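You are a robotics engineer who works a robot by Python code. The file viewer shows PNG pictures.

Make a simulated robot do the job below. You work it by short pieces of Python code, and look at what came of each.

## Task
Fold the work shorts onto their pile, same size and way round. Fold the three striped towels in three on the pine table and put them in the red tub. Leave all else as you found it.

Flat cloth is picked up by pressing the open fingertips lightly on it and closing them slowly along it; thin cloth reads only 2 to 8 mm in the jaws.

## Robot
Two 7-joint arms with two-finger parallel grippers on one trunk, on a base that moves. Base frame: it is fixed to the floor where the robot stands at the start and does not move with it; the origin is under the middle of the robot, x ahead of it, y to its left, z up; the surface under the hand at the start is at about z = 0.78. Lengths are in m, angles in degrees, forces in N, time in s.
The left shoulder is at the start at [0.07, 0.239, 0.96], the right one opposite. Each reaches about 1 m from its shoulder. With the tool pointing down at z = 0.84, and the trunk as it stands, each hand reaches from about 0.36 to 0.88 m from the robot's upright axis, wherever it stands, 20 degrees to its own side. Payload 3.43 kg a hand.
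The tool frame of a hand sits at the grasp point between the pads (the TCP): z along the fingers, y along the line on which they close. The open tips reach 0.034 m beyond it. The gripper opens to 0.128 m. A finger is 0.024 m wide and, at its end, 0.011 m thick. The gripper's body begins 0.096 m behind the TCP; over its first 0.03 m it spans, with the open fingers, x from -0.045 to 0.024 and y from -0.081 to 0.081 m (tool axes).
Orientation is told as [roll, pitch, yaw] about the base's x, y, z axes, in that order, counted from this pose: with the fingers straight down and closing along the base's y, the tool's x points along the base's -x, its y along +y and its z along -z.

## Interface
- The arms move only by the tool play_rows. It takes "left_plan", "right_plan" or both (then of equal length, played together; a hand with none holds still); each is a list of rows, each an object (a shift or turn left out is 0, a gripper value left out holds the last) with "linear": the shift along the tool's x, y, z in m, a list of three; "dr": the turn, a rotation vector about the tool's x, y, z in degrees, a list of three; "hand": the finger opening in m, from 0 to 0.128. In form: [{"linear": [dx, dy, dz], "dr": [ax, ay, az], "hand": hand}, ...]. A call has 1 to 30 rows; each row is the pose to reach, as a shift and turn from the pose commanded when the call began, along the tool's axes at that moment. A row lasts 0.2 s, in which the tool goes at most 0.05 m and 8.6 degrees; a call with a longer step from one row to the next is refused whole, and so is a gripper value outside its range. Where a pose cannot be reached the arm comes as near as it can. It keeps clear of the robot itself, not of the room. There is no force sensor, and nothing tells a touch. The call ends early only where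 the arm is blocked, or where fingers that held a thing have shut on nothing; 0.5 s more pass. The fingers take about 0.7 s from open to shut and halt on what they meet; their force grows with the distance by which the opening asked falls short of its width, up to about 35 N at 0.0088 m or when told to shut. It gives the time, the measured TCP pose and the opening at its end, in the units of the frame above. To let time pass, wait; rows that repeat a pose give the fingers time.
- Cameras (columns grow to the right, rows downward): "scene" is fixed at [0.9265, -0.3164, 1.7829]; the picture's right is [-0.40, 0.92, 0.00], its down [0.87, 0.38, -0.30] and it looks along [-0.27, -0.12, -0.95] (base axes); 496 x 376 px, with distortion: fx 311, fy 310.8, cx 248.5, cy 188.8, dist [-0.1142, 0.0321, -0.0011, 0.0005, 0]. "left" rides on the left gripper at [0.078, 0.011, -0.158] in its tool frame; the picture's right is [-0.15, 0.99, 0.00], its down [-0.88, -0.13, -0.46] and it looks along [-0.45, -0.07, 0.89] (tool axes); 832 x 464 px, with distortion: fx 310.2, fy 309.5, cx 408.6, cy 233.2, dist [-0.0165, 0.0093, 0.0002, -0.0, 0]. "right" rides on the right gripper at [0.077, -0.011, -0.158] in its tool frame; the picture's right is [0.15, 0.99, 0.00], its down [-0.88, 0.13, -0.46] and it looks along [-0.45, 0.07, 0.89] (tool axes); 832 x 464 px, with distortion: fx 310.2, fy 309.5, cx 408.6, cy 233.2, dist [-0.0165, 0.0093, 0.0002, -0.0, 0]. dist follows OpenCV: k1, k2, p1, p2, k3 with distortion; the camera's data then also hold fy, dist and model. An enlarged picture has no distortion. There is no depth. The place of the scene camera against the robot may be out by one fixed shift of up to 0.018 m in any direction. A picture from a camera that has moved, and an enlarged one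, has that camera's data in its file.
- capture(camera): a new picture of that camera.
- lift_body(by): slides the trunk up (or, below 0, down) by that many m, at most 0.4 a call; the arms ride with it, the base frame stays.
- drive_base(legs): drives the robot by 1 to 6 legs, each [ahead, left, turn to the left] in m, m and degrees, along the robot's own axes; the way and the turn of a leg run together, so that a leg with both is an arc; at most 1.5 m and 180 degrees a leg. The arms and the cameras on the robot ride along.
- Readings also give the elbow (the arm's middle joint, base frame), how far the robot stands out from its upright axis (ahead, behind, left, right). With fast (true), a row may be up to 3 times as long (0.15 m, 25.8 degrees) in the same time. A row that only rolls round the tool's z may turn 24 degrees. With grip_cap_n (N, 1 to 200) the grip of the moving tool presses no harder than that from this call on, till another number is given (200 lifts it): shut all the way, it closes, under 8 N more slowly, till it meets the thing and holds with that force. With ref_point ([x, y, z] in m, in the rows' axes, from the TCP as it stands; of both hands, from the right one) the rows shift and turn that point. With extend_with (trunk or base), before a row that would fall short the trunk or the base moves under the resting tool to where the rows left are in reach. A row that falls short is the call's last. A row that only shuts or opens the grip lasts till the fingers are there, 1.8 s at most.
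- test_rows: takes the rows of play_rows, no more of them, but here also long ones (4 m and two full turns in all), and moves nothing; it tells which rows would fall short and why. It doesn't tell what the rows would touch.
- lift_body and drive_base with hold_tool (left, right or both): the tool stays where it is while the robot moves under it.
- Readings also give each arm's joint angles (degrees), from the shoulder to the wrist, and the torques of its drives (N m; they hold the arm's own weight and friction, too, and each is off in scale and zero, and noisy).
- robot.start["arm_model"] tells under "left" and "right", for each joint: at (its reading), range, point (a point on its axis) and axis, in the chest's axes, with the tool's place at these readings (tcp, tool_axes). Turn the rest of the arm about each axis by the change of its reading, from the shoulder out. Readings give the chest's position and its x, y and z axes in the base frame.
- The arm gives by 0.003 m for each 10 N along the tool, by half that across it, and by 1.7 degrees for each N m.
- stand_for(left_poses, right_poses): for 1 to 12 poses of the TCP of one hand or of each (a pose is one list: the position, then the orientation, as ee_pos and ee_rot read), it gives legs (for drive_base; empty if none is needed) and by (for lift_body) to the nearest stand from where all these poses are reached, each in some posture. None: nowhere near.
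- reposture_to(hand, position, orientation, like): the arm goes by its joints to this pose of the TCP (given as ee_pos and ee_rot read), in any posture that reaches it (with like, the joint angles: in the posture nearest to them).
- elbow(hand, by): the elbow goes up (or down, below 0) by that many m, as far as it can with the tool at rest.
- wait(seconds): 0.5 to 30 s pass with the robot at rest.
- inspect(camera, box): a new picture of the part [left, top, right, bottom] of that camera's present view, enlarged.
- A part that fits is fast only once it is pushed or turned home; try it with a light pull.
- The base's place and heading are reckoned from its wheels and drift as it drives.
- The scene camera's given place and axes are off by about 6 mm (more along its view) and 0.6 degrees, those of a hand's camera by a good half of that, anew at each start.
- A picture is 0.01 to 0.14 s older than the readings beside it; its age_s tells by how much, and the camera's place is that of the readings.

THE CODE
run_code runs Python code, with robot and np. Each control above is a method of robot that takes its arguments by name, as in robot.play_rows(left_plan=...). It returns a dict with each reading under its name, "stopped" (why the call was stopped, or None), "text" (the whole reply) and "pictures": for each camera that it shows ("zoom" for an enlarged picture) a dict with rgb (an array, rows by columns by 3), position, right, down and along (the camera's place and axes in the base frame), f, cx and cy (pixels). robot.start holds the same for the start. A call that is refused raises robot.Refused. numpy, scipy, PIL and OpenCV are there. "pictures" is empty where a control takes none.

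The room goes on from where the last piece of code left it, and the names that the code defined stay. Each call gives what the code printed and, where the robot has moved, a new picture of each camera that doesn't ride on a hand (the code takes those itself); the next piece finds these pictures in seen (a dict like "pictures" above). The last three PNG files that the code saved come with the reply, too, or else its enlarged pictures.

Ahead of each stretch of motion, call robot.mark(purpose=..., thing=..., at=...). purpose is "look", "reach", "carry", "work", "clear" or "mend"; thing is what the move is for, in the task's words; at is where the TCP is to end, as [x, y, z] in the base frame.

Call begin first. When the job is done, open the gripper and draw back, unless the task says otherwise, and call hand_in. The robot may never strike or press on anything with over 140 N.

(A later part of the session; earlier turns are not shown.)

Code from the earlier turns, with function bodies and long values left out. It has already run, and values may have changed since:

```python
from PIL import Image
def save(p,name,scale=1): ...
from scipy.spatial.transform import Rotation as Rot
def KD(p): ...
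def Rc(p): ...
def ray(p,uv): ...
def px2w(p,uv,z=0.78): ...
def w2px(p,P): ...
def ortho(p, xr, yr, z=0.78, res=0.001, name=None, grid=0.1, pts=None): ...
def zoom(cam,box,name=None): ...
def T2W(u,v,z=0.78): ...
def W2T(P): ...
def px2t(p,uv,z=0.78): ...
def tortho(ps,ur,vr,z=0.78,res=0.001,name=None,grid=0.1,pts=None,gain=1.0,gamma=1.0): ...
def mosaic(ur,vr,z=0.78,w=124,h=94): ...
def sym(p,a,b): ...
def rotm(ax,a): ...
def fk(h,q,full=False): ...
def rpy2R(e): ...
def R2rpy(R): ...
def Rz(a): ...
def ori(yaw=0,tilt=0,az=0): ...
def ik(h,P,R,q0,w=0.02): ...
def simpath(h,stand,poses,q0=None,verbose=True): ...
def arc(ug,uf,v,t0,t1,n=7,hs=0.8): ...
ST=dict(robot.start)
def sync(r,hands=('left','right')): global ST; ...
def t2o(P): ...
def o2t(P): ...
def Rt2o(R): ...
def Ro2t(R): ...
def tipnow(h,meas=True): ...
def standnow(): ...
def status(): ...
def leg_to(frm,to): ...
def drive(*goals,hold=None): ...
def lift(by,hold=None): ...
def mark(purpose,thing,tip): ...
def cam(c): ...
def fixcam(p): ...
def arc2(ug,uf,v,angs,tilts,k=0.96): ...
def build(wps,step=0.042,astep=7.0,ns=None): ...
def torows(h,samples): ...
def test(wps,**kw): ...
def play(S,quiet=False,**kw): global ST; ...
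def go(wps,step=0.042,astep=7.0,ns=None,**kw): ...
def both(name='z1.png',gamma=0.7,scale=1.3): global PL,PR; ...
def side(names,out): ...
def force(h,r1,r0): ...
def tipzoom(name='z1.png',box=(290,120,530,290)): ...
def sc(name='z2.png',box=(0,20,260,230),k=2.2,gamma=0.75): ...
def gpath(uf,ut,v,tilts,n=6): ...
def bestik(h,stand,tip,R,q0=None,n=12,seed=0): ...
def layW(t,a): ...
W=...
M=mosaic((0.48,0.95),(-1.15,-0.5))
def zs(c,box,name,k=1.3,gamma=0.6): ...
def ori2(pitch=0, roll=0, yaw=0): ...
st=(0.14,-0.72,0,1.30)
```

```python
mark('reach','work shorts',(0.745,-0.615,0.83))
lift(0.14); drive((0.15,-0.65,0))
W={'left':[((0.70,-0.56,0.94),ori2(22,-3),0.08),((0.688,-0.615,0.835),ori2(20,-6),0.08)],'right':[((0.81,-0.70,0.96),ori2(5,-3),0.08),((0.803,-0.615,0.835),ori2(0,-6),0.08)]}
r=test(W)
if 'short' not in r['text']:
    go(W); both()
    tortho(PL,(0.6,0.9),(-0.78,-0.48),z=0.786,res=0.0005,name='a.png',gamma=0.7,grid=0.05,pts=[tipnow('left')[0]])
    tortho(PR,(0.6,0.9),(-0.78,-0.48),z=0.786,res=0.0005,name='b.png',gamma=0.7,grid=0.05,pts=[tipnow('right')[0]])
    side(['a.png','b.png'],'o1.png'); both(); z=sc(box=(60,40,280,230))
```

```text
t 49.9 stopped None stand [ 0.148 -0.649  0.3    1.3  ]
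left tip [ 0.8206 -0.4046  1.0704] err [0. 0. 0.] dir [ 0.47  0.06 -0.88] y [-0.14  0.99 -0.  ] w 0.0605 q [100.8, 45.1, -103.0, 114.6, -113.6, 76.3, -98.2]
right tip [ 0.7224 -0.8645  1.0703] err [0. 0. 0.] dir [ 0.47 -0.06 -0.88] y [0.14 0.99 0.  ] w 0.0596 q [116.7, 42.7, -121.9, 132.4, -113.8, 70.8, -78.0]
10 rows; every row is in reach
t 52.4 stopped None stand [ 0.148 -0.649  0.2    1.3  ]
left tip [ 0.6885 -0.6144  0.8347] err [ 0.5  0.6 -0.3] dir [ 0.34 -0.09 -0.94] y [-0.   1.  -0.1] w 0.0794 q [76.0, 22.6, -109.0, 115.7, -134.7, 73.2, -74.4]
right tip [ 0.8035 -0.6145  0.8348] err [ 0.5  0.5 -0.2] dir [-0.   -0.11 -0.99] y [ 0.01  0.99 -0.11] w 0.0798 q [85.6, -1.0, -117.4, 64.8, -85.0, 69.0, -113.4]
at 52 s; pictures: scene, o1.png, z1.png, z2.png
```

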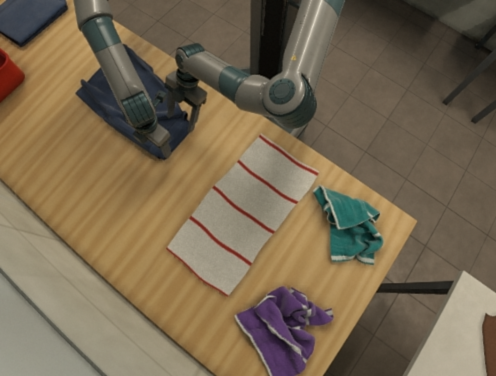

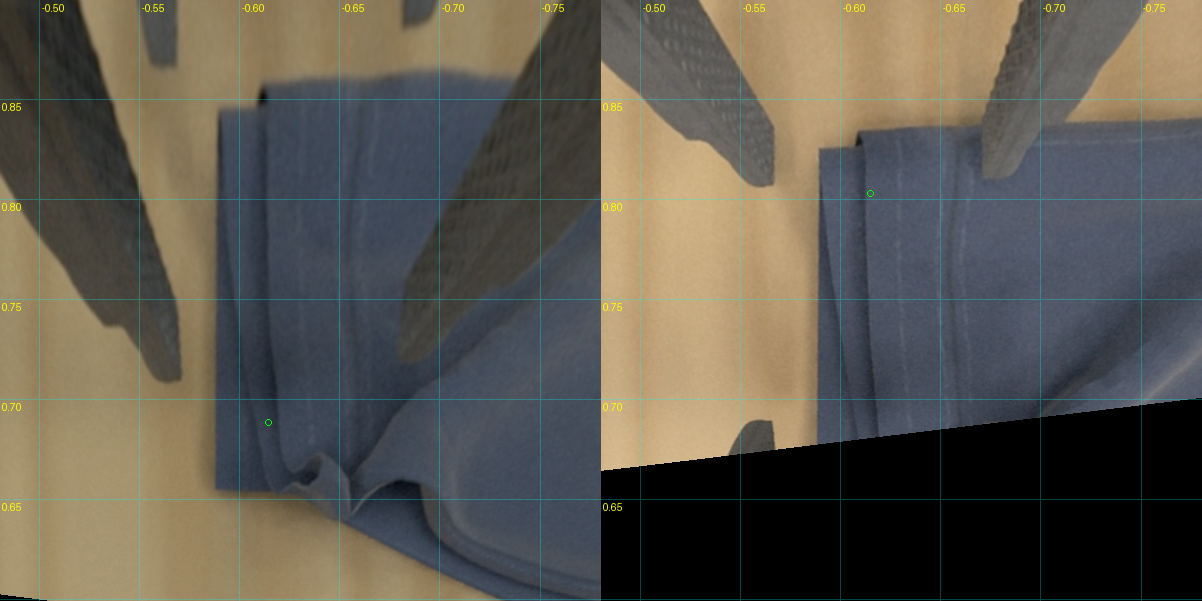

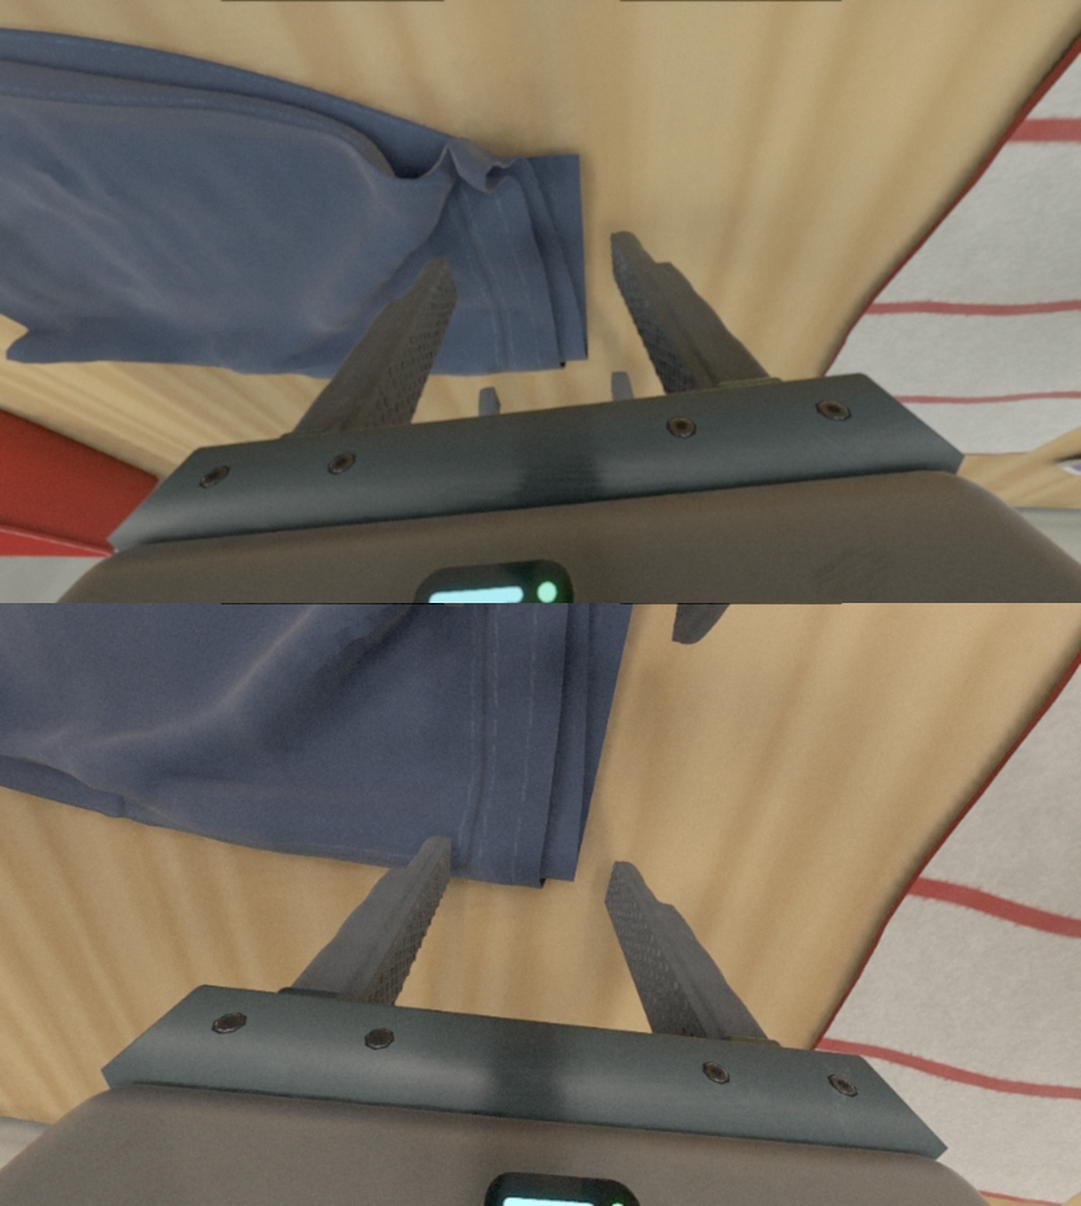

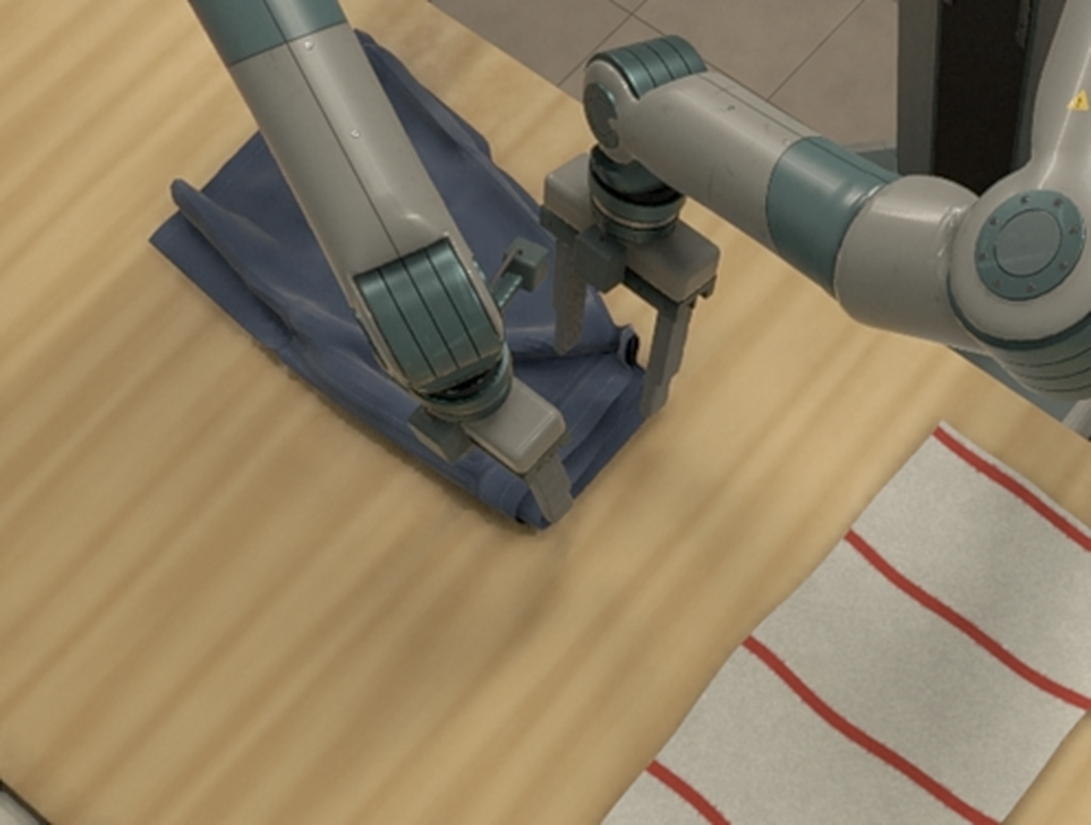

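```python
def edgepose(u,vi,w,zo,dz,pitch):
    r=np.arcsin(min(dz/w,np.sin(np.radians(16))))
    return (np.array([u,vi+0.5*w*np.cos(r),zo+0.5*w*np.sin(r)+0.012*abs(np.sin(np.radians(pitch)))]),ori2(pitch,-np.degrees(r)),w)
r0=ST
pl=edgepose(0.697,-0.650,0.072,0.778,0.006,17); pr=edgepose(0.796,-0.650,0.072,0.778,0.006,-2)
up=lambda p,d:(p[0]+[0,0,d],p[1],p[2])
W={'left':[up(pl,0.018),pl],'right':[up(pr,0.018),pr]}
r=test(W,ns=[2,3])
r1=go(W,ns=[2,3])
for h in ['left','right']: print(force(h,r1,r0).round(1),r0[h+'_joint torques'],r1[h+'_joint torques'])
tipzoom(box=(260,110,560,290))
```

```text
5 rows; every row is in reach
t 53.7 stopped None stand [ 0.148 -0.649  0.2    1.3  ]
left tip [ 0.6971 -0.6142  0.7875] err [ 0.1 -0.   3. ] dir [ 0.29 -0.08 -0.95] y [ 0.    1.   -0.08] w 0.072 q [73.0, 21.2, -110.3, 107.7, -133.1, 68.4, -79.3]
right tip [ 0.7968 -0.613   0.7841] err [0.8 1.1 2.7] dir [-0.04 -0.08 -1.  ] y [ 0.    1.   -0.08] w 0.0716 q [80.7, -2.3, -118.9, 58.9, -83.8, 65.9, -117.6]
[0.3 0.7 2.2] [21.11, 0.64, 5.52, 1.03, -0.36, 0.01, 0.05] [20.15, 0.17, 4.63, 1.02, 0.04, -0.32, 0.11]
[ 1.1 -0.9  5.4] [29.42, -3.58, 9.83, -0.55, -0.24, -0.15, 0.18] [25.91, -4.53, 8.4, 0.21, 0.17, -0.26, 0.08]
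at 54 s; pictures: scene, z1.png
```

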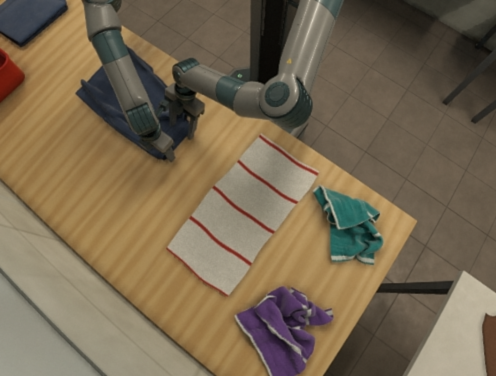

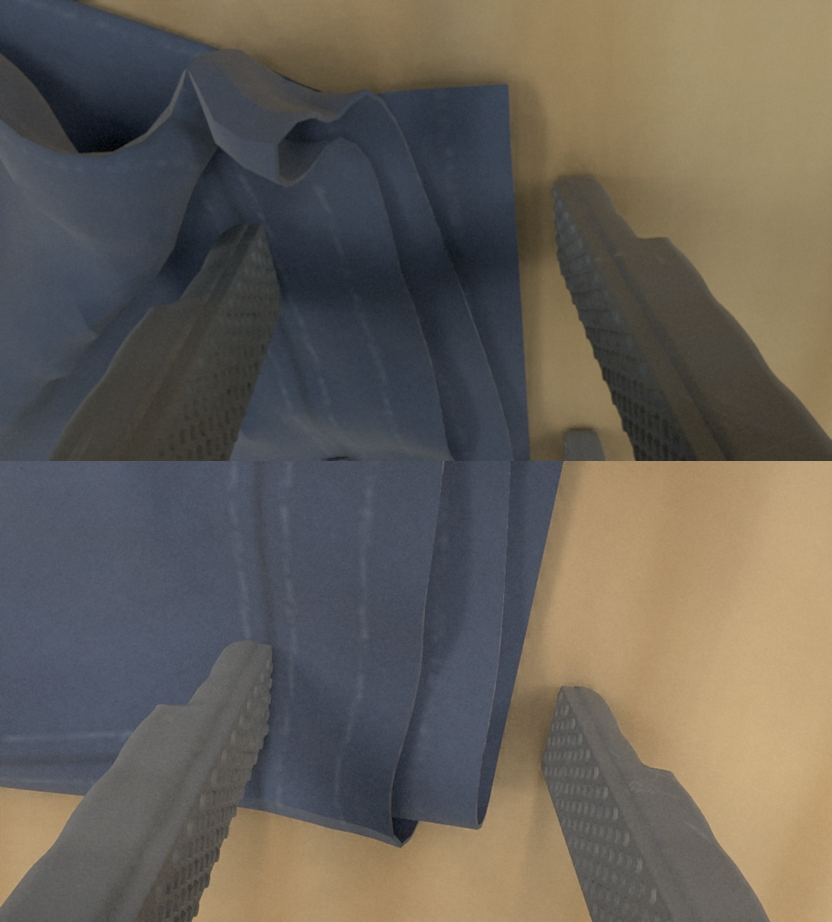

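```python
mark('work','work shorts',(0.745,-0.64,0.785))
ws=[0.058,0.044,0.030,0.018]
W={'left':[edgepose(0.697,-0.650,w,0.7775,0.0062,17) for w in ws],'right':[edgepose(0.796,-0.650,w,0.7775,0.0062,-2) for w in ws]}
for h in W: W[h].append((W[h][-1][0],W[h][-1][1],0.0))
r=test(W,ns=[2,2,2,2,1])
if 'short' not in r['text']:
    r2=go(W,ns=[2,2,2,2,1]); tipzoom(box=(260,110,560,290)); z=sc(box=(110,70,220,180))
```

```text
9 rows; every row is in reach
t 56.4 stopped None stand [ 0.148 -0.649  0.2    1.3  ]
left tip [ 0.6976 -0.64    0.7878] err [0.6 1.4 4.3] dir [ 0.29 -0.26 -0.92] y [-0.    0.96 -0.28] w 0.0076 q [70.2, 24.7, -108.1, 108.3, -137.3, 58.0, -78.0]
right tip [ 0.7961 -0.6366  0.7853] err [0.1 4.7 4.9] dir [-0.04 -0.27 -0.96] y [-0.    0.96 -0.27] w 0.013 q [80.3, -7.3, -122.6, 52.8, -84.3, 74.1, -117.6]
at 56 s; pictures: scene, z1.png, z2.png
```

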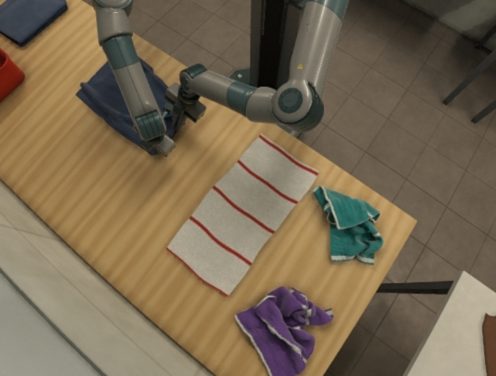

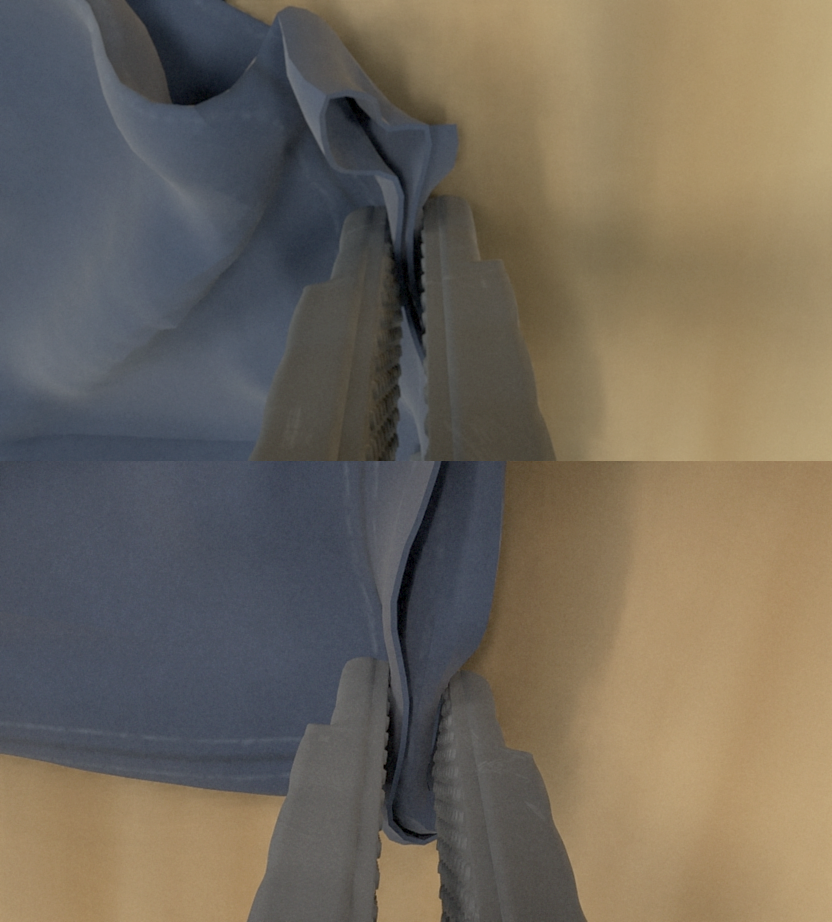

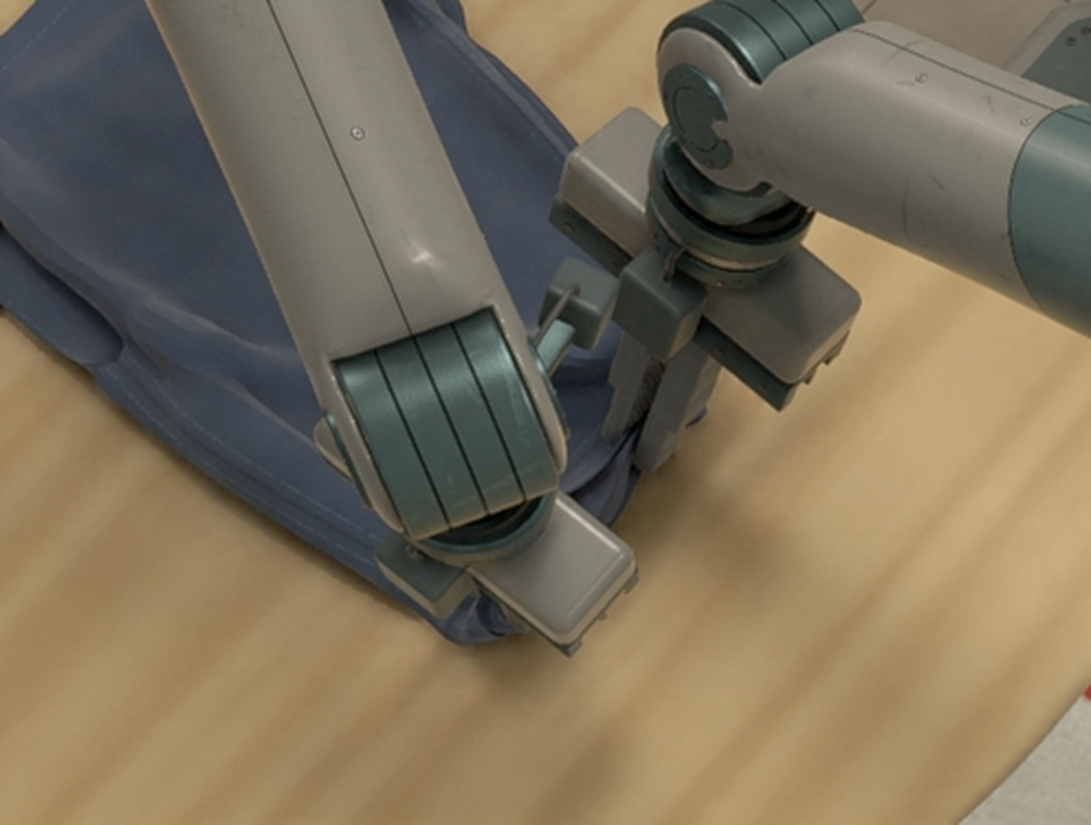

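```python
mark('carry','work shorts',(0.745,-0.68,0.90))
W={'left':[((0.696,-0.648,0.82),ori2(18,-14)),((0.694,-0.685,0.90),ori2(19,-10))],'right':[((0.796,-0.645,0.82),ori2(-2,-14)),((0.796,-0.685,0.90),ori2(-1,-10))]}
go(W,step=0.025); both(); z=sc(box=(70,40,230,190))
```

```text
t 58.2 stopped None stand [ 0.148 -0.649  0.3    1.3  ]
left tip [ 0.6945 -0.6846  0.9001] err [0.5 0.4 0.1] dir [ 0.33 -0.16 -0.93] y [-0.    0.98 -0.17] w 0.0067 q [80.5, 16.9, -103.4, 114.7, -127.0, 74.3, -73.1]
right tip [ 0.7961 -0.6849  0.9002] err [0.1 0.1 0.2] dir [-0.02 -0.18 -0.98] y [-0.    0.98 -0.18] w 0.0126 q [93.3, 6.8, -117.7, 76.5, -83.0, 74.1, -112.0]
at 58 s; pictures: scene, z1.png, z2.png
```

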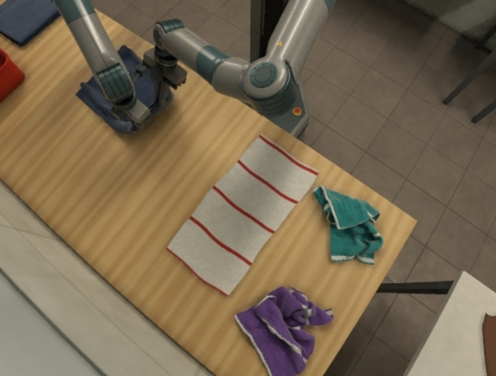

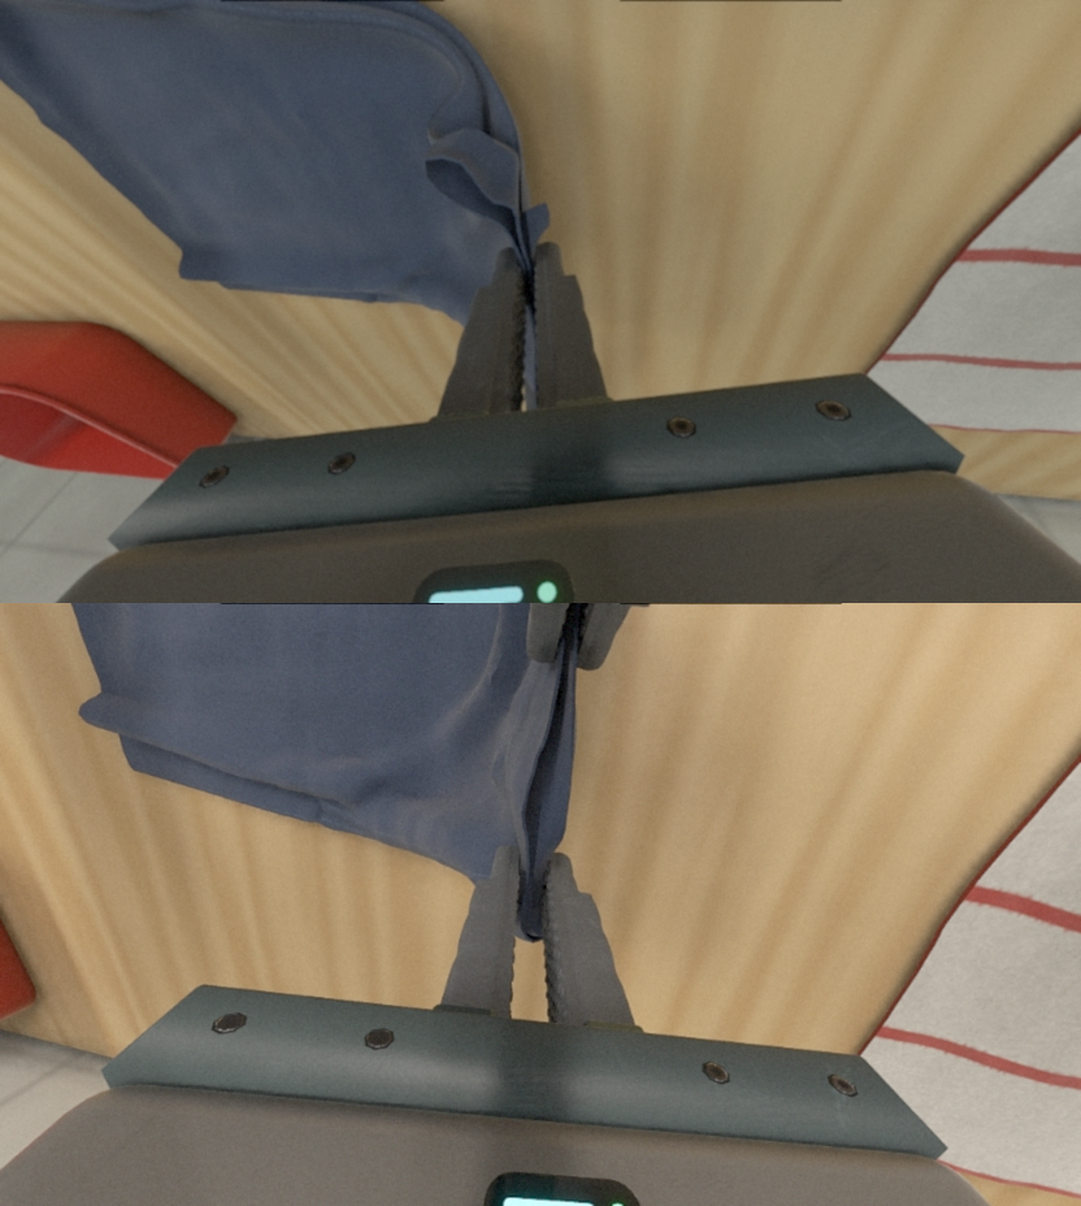

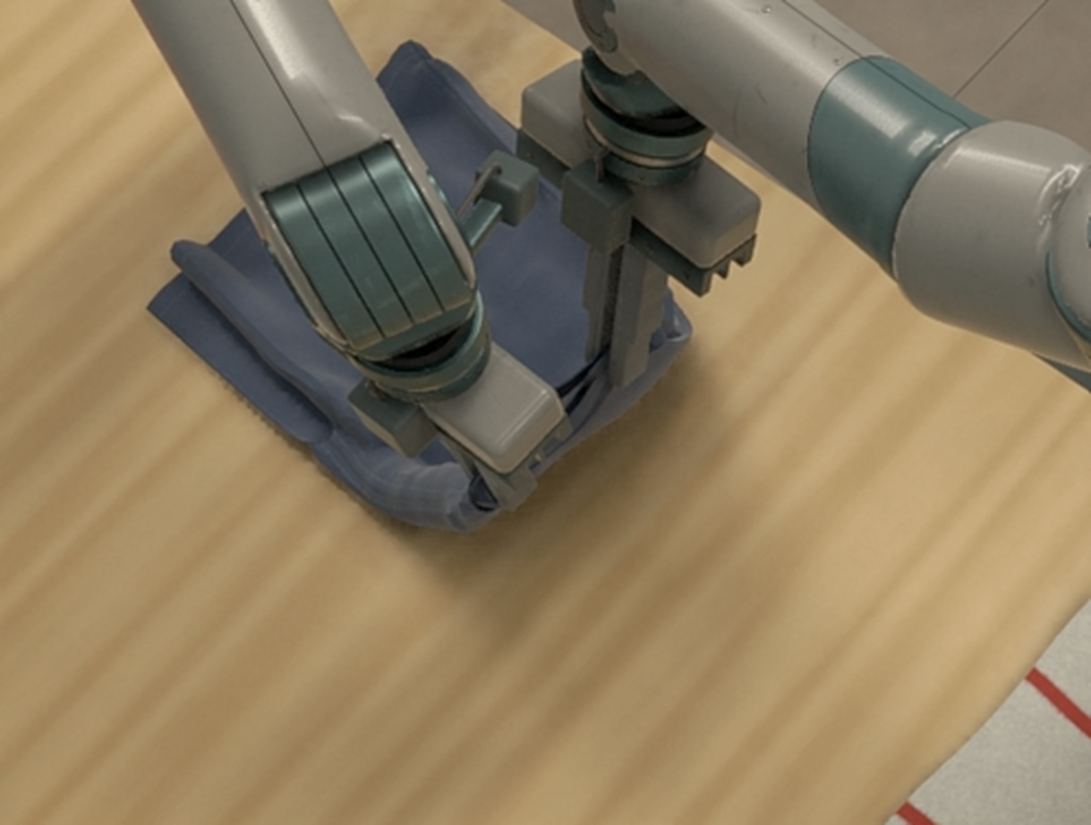

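```python
mark('carry','work shorts',(0.745,-0.73,1.29))
W={'left':[((0.694,-0.75,1.05),ori2(20,-5)),((0.694,-0.765,1.19),ori2(20,-2)),((0.694,-0.735,1.29),ori2(20,0))],'right':[((0.796,-0.75,1.05),ori2(0,-5)),((0.796,-0.765,1.19),ori2(0,-2)),((0.796,-0.735,1.29),ori2(0,0))]}
r=test(W,step=0.028)
if 'short' not in r['text']:
    go(W,step=0.028); both(); z=sc(box=(0,0,260,210))
```

```text
15 rows; every row is in reach
t 62.6 stopped None stand [ 0.148 -0.649  0.3    1.3  ]
left tip [ 0.6941 -0.7341  1.2901] err [0.1 0.9 0.1] dir [ 0.34 -0.   -0.94] y [-0.  1.  0.] w 0.0067 q [116.6, 5.1, -82.2, 97.2, -82.4, 97.4, -87.2]
right tip [ 0.7956 -0.7348  1.29  ] err [-0.4  0.2  0. ] dir [-0. -0. -1.] y [ 0.  1. -0.] w 0.0122 q [122.0, 18.5, -103.3, 75.3, -60.4, 95.6, -125.0]
at 65 s; pictures: scene, z1.png, z2.png
```

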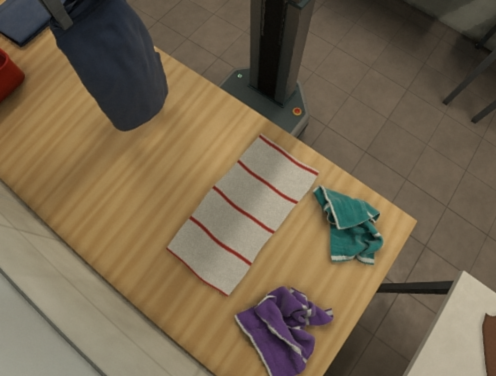

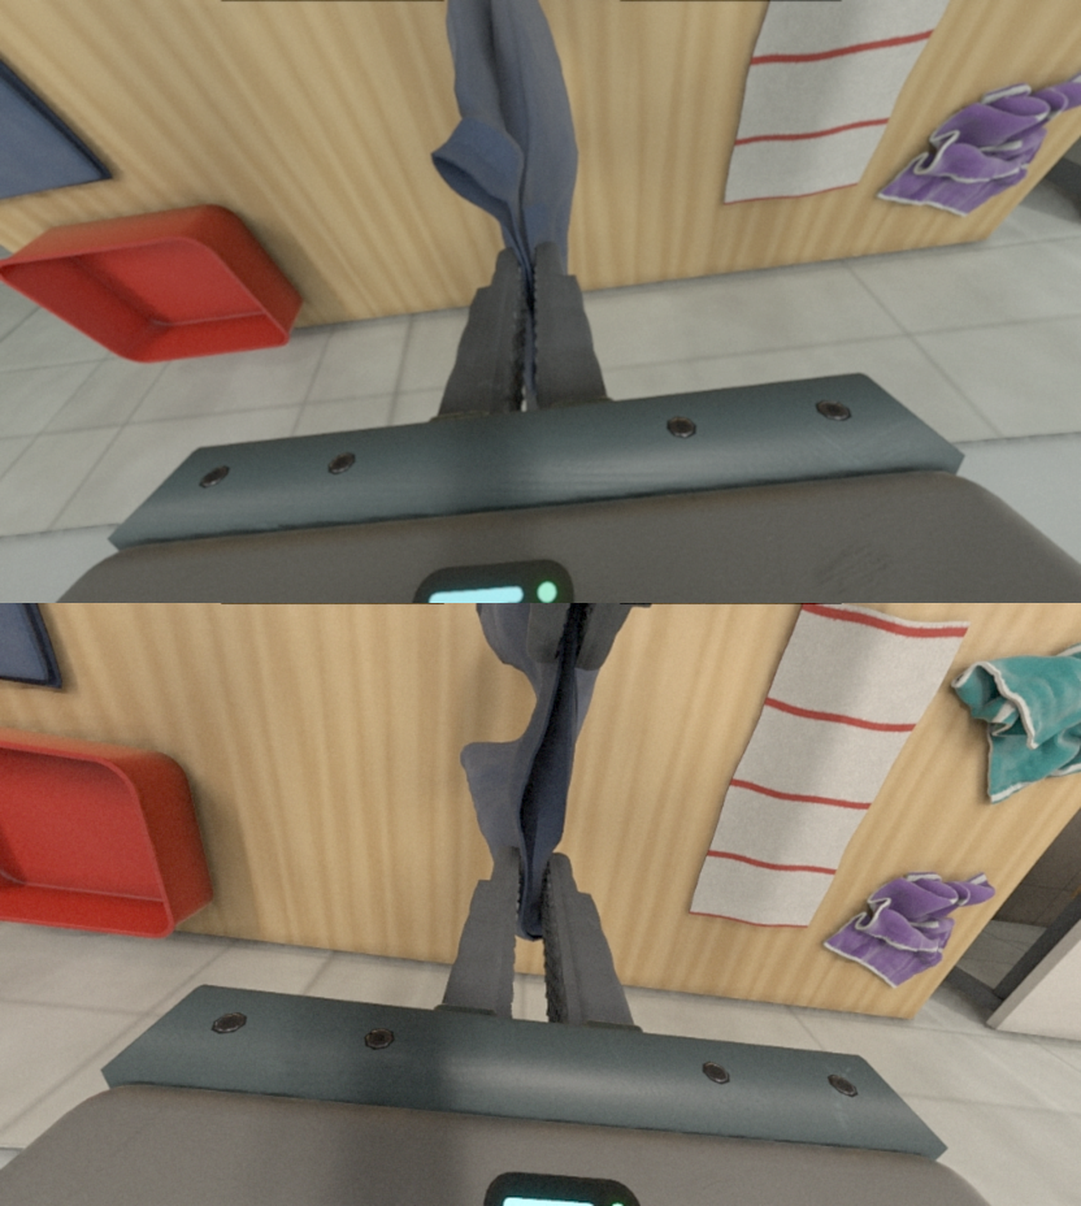

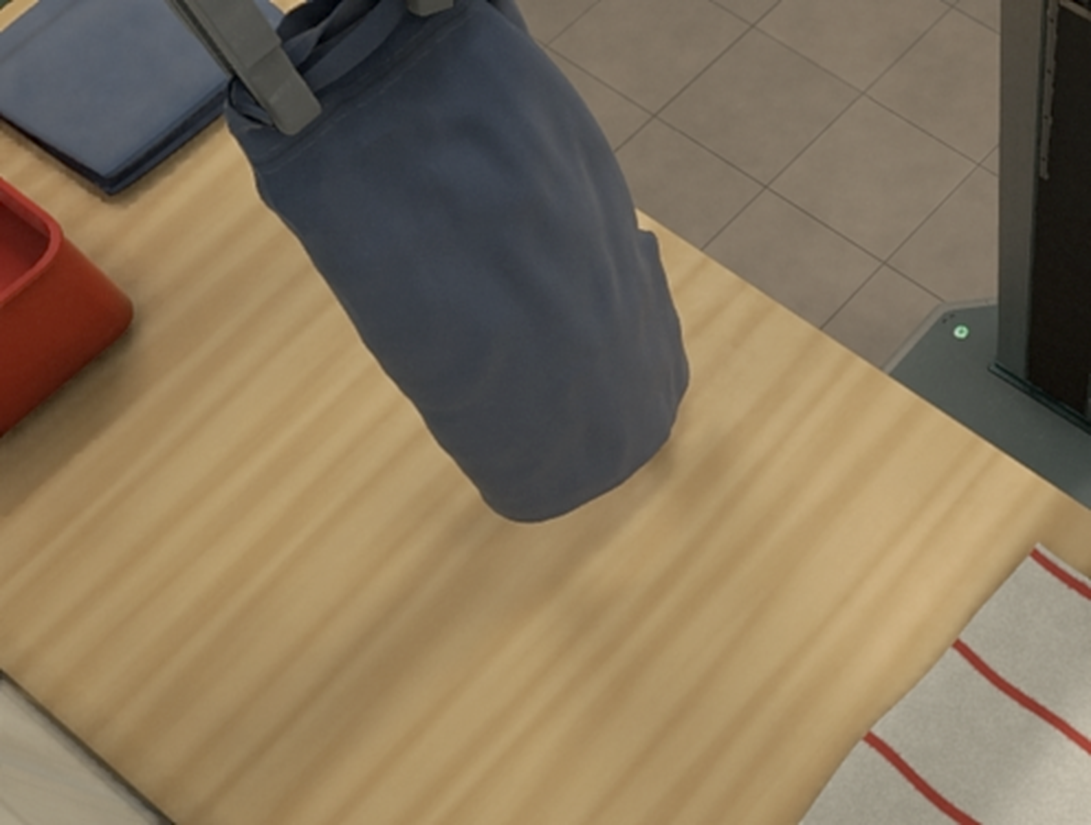

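```python
def px2v(p,uv,v):
    d=W2T(ray(p,uv)); o=W2T(np.array(p['position'])); return o+d*((v-o[1])/d[:,1])[:,None]
pts=np.array([[490,508],[530,521],[600,497],[660,450],[688,385],[655,233],[290,130]])/2.2
for v in [-0.70,-0.74,-0.78]: print(v,px2v(z,pts,v)[:,[0,2]].round(3).tolist())
_=zs('right',(280,0,530,230),'z1.png'); _=zs('left',(280,0,530,230),'z2.png'); _=zs('scene',(50,0,200,140),'z3.png',2,0.55)
```

```text
-0.7 [[0.859, 0.96], [0.84, 0.91], [0.775, 0.861], [0.7, 0.845], [0.644, 0.885], [0.617, 1.055], [0.807, 1.301]]
-0.74 [[0.852, 0.906], [0.832, 0.853], [0.762, 0.801], [0.682, 0.783], [0.622, 0.826], [0.594, 1.007], [0.796, 1.269]]
-0.78 [[0.844, 0.852], [0.823, 0.796], [0.749, 0.74], [0.664, 0.722], [0.601, 0.767], [0.57, 0.96], [0.785, 1.237]]
at 68 s; pictures: z1.png, z2.png, z3.png
```

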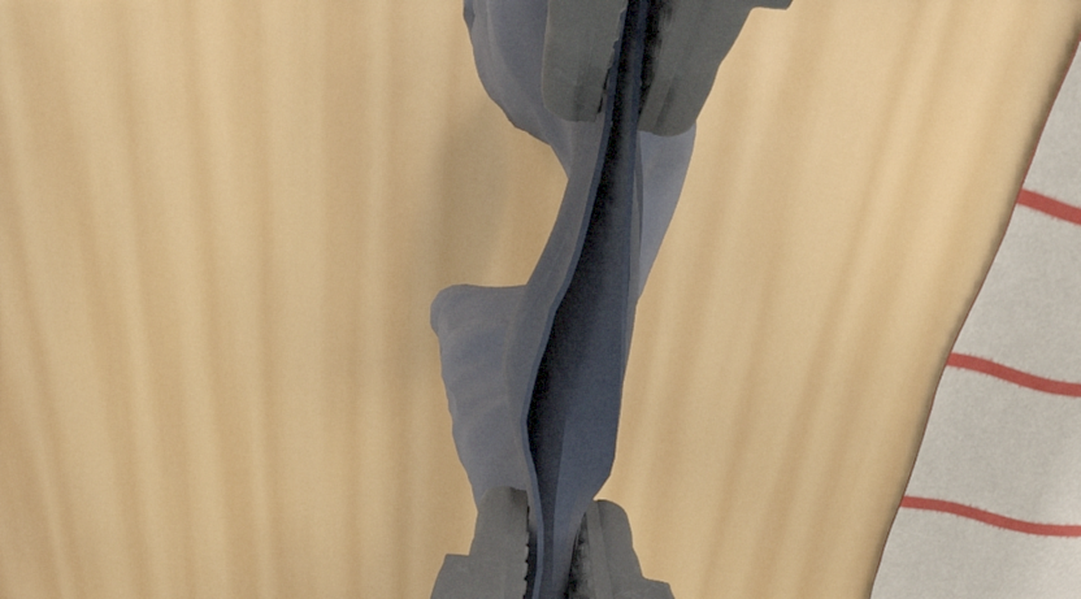

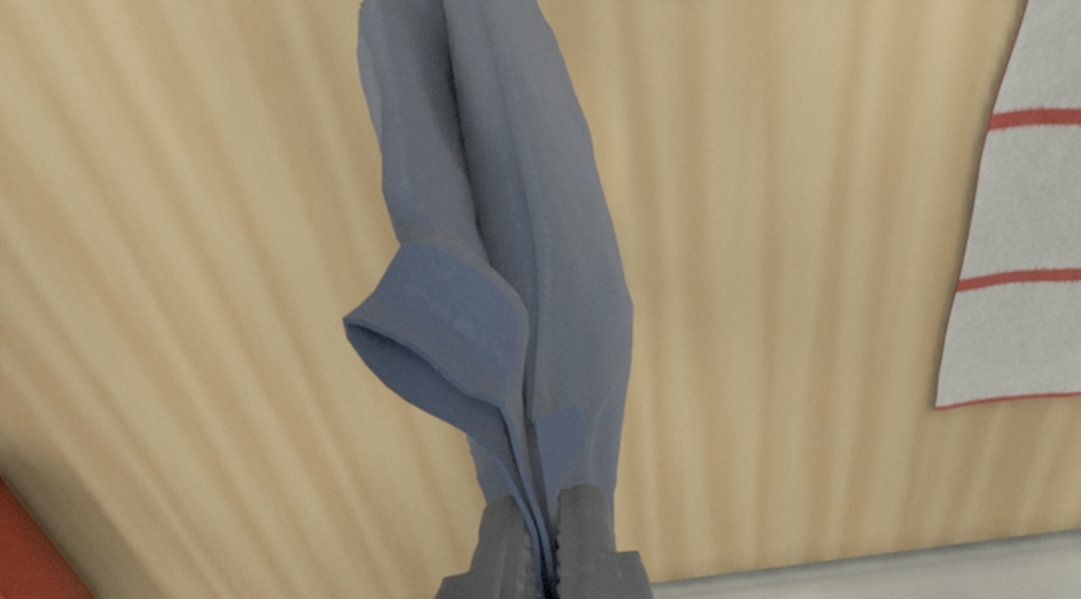

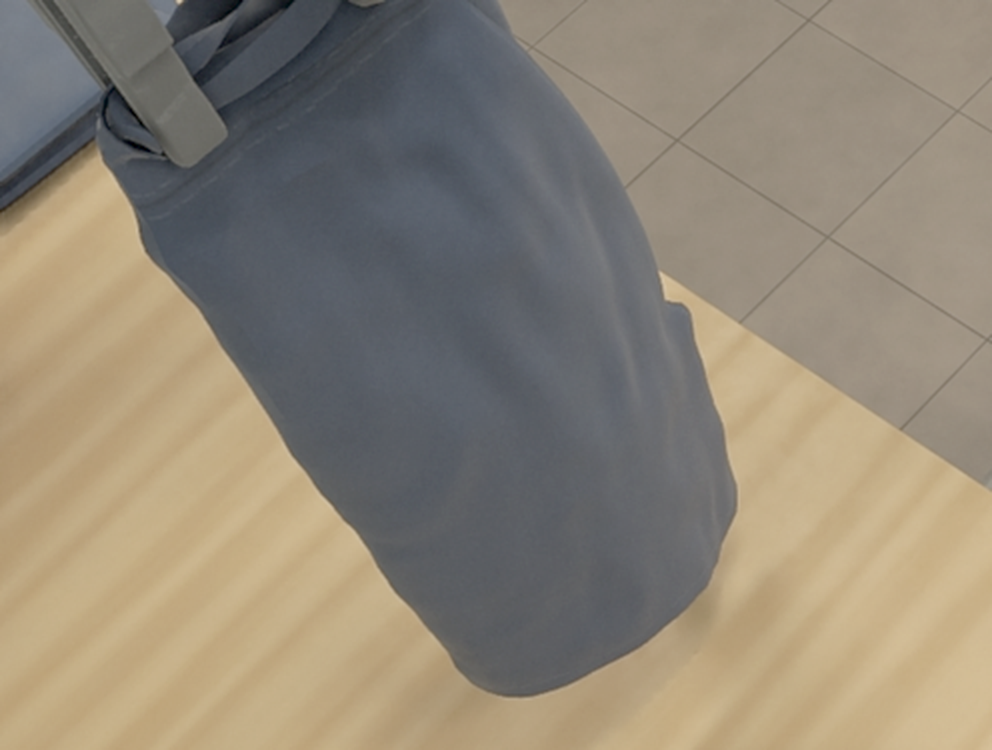

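```python
mark('carry','work shorts',(0.70,-1.69,1.33))
lift(0.04)
drive((0.10,-1.605,0))
both(); z=sc(box=(0,0,130,100))
```

```text
t 74.7 stopped None stand [ 0.098 -1.591  0.6    1.34 ]
left tip [ 0.6489 -1.6727  1.3303] err [0. 0. 0.] dir [ 0.34  0.   -0.94] y [-0.01  1.    0.  ] w 0.0067 q [116.7, 5.2, -82.2, 97.3, -82.3, 97.3, -87.0]
right tip [ 0.7507 -1.6728  1.33  ] err [0. 0. 0.] dir [-0. -0. -1.] y [-0.  1. -0.] w 0.0122 q [122.0, 18.5, -103.2, 75.4, -60.5, 95.6, -124.9]
at 77 s; pictures: scene, z1.png, z2.png
```

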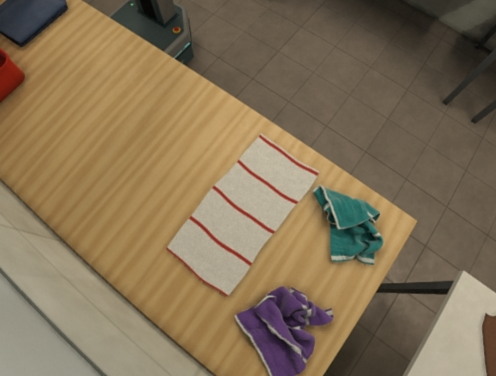

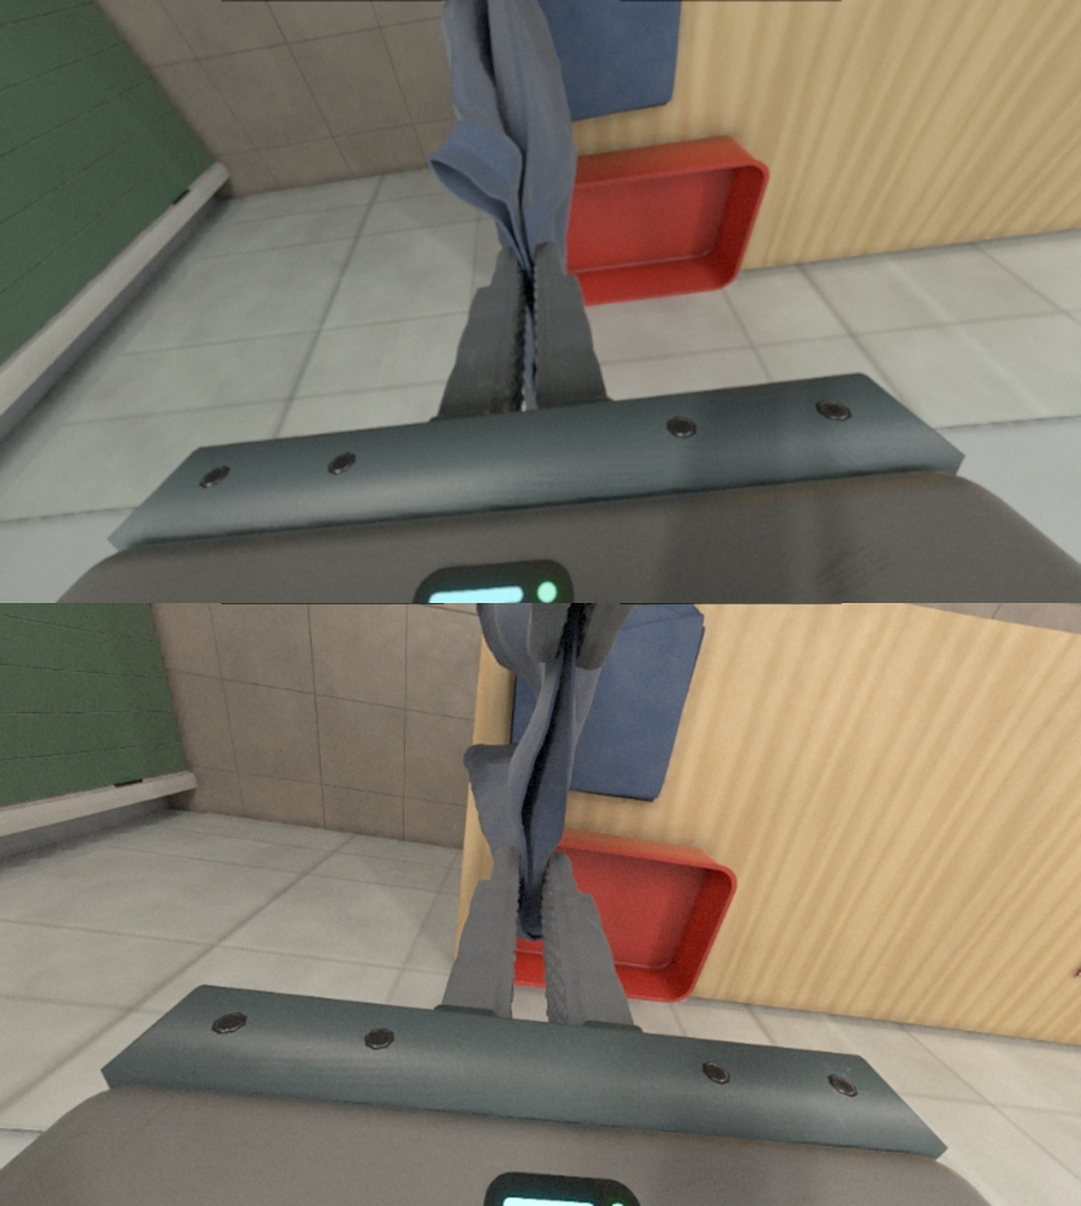

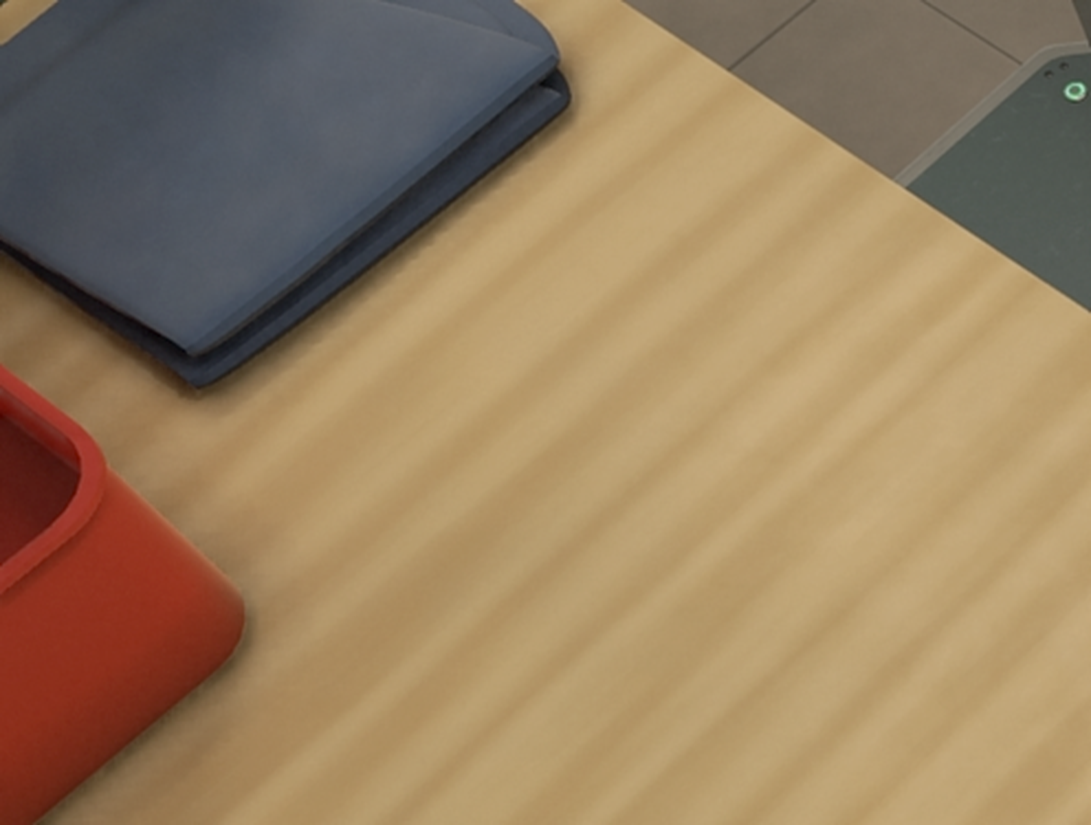

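```python
tortho(PL,(0.42,0.95),(-1.85,-1.3),z=0.805,res=0.0009,name='a.png',gamma=0.7,grid=0.05)
tortho(PR,(0.42,0.95),(-1.85,-1.3),z=0.805,res=0.0009,name='b.png',gamma=0.7,grid=0.05)
tortho(z,(0.42,0.95),(-1.85,-1.3),z=0.805,res=0.0009,name='c.png',gamma=0.7,grid=0.05)
side(['a.png','b.png','c.png'],'o1.png')
```

```text
at 77 s; pictures: b.png, c.png, o1.png
```

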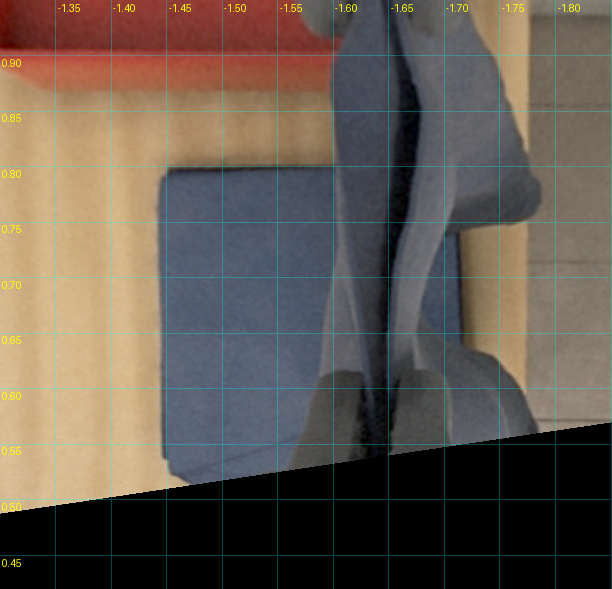

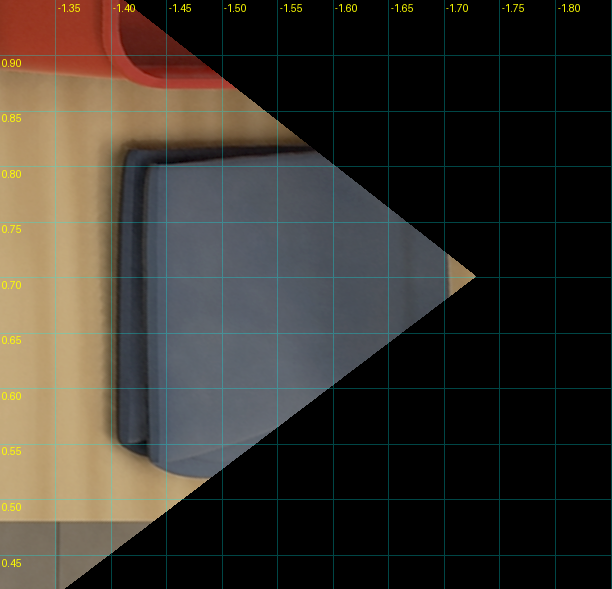

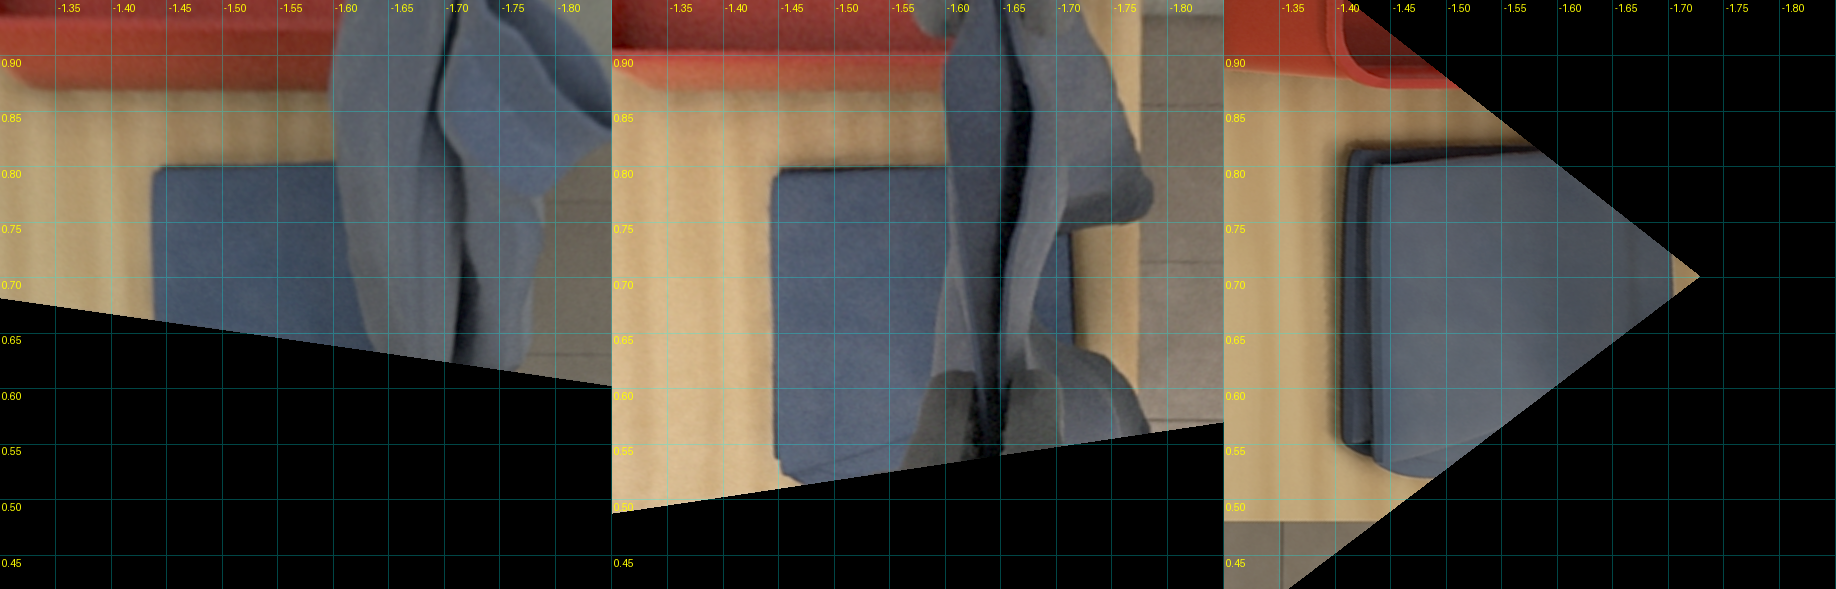

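```python
def two(seq,ul=0.649,ur=0.751):
    # seq of (v,z,roll,du)
    return {'left':[((ul+du,v,zz),ori2(20,ro)) for v,zz,ro,du in seq],'right':[((ur+du,v,zz),ori2(0,ro)) for v,zz,ro,du in seq]}
mark('carry','work shorts',(0.70,-1.50,1.14))
W=two([(-1.668,1.28,0,0),(-1.60,1.232,0,0),(-1.50,1.135,0,0)])
r=test(W,step=0.02)
if 'short' not in r['text']:
    go(W,step=0.02); both(); z=sc(box=(0,0,130,100))
```

```text
14 rows; every row is in reach
t 82.3 stopped None stand [ 0.098 -1.591  0.6    1.34 ]
left tip [ 0.6502 -1.5018  1.1344] err [ 1.2 -1.8 -0.6] dir [ 0.34 -0.   -0.94] y [ 0.  1. -0.] w 0.0067 q [100.9, 29.3, -94.0, 125.6, -101.5, 87.6, -83.7]
right tip [ 0.7514 -1.5014  1.1344] err [ 0.4 -1.4 -0.6] dir [ 0.  0. -1.] y [-0.  1.  0.] w 0.0122 q [106.9, 0.6, -107.5, 71.7, -68.5, 79.4, -113.2]
at 83 s; pictures: scene, z1.png, z2.png
```

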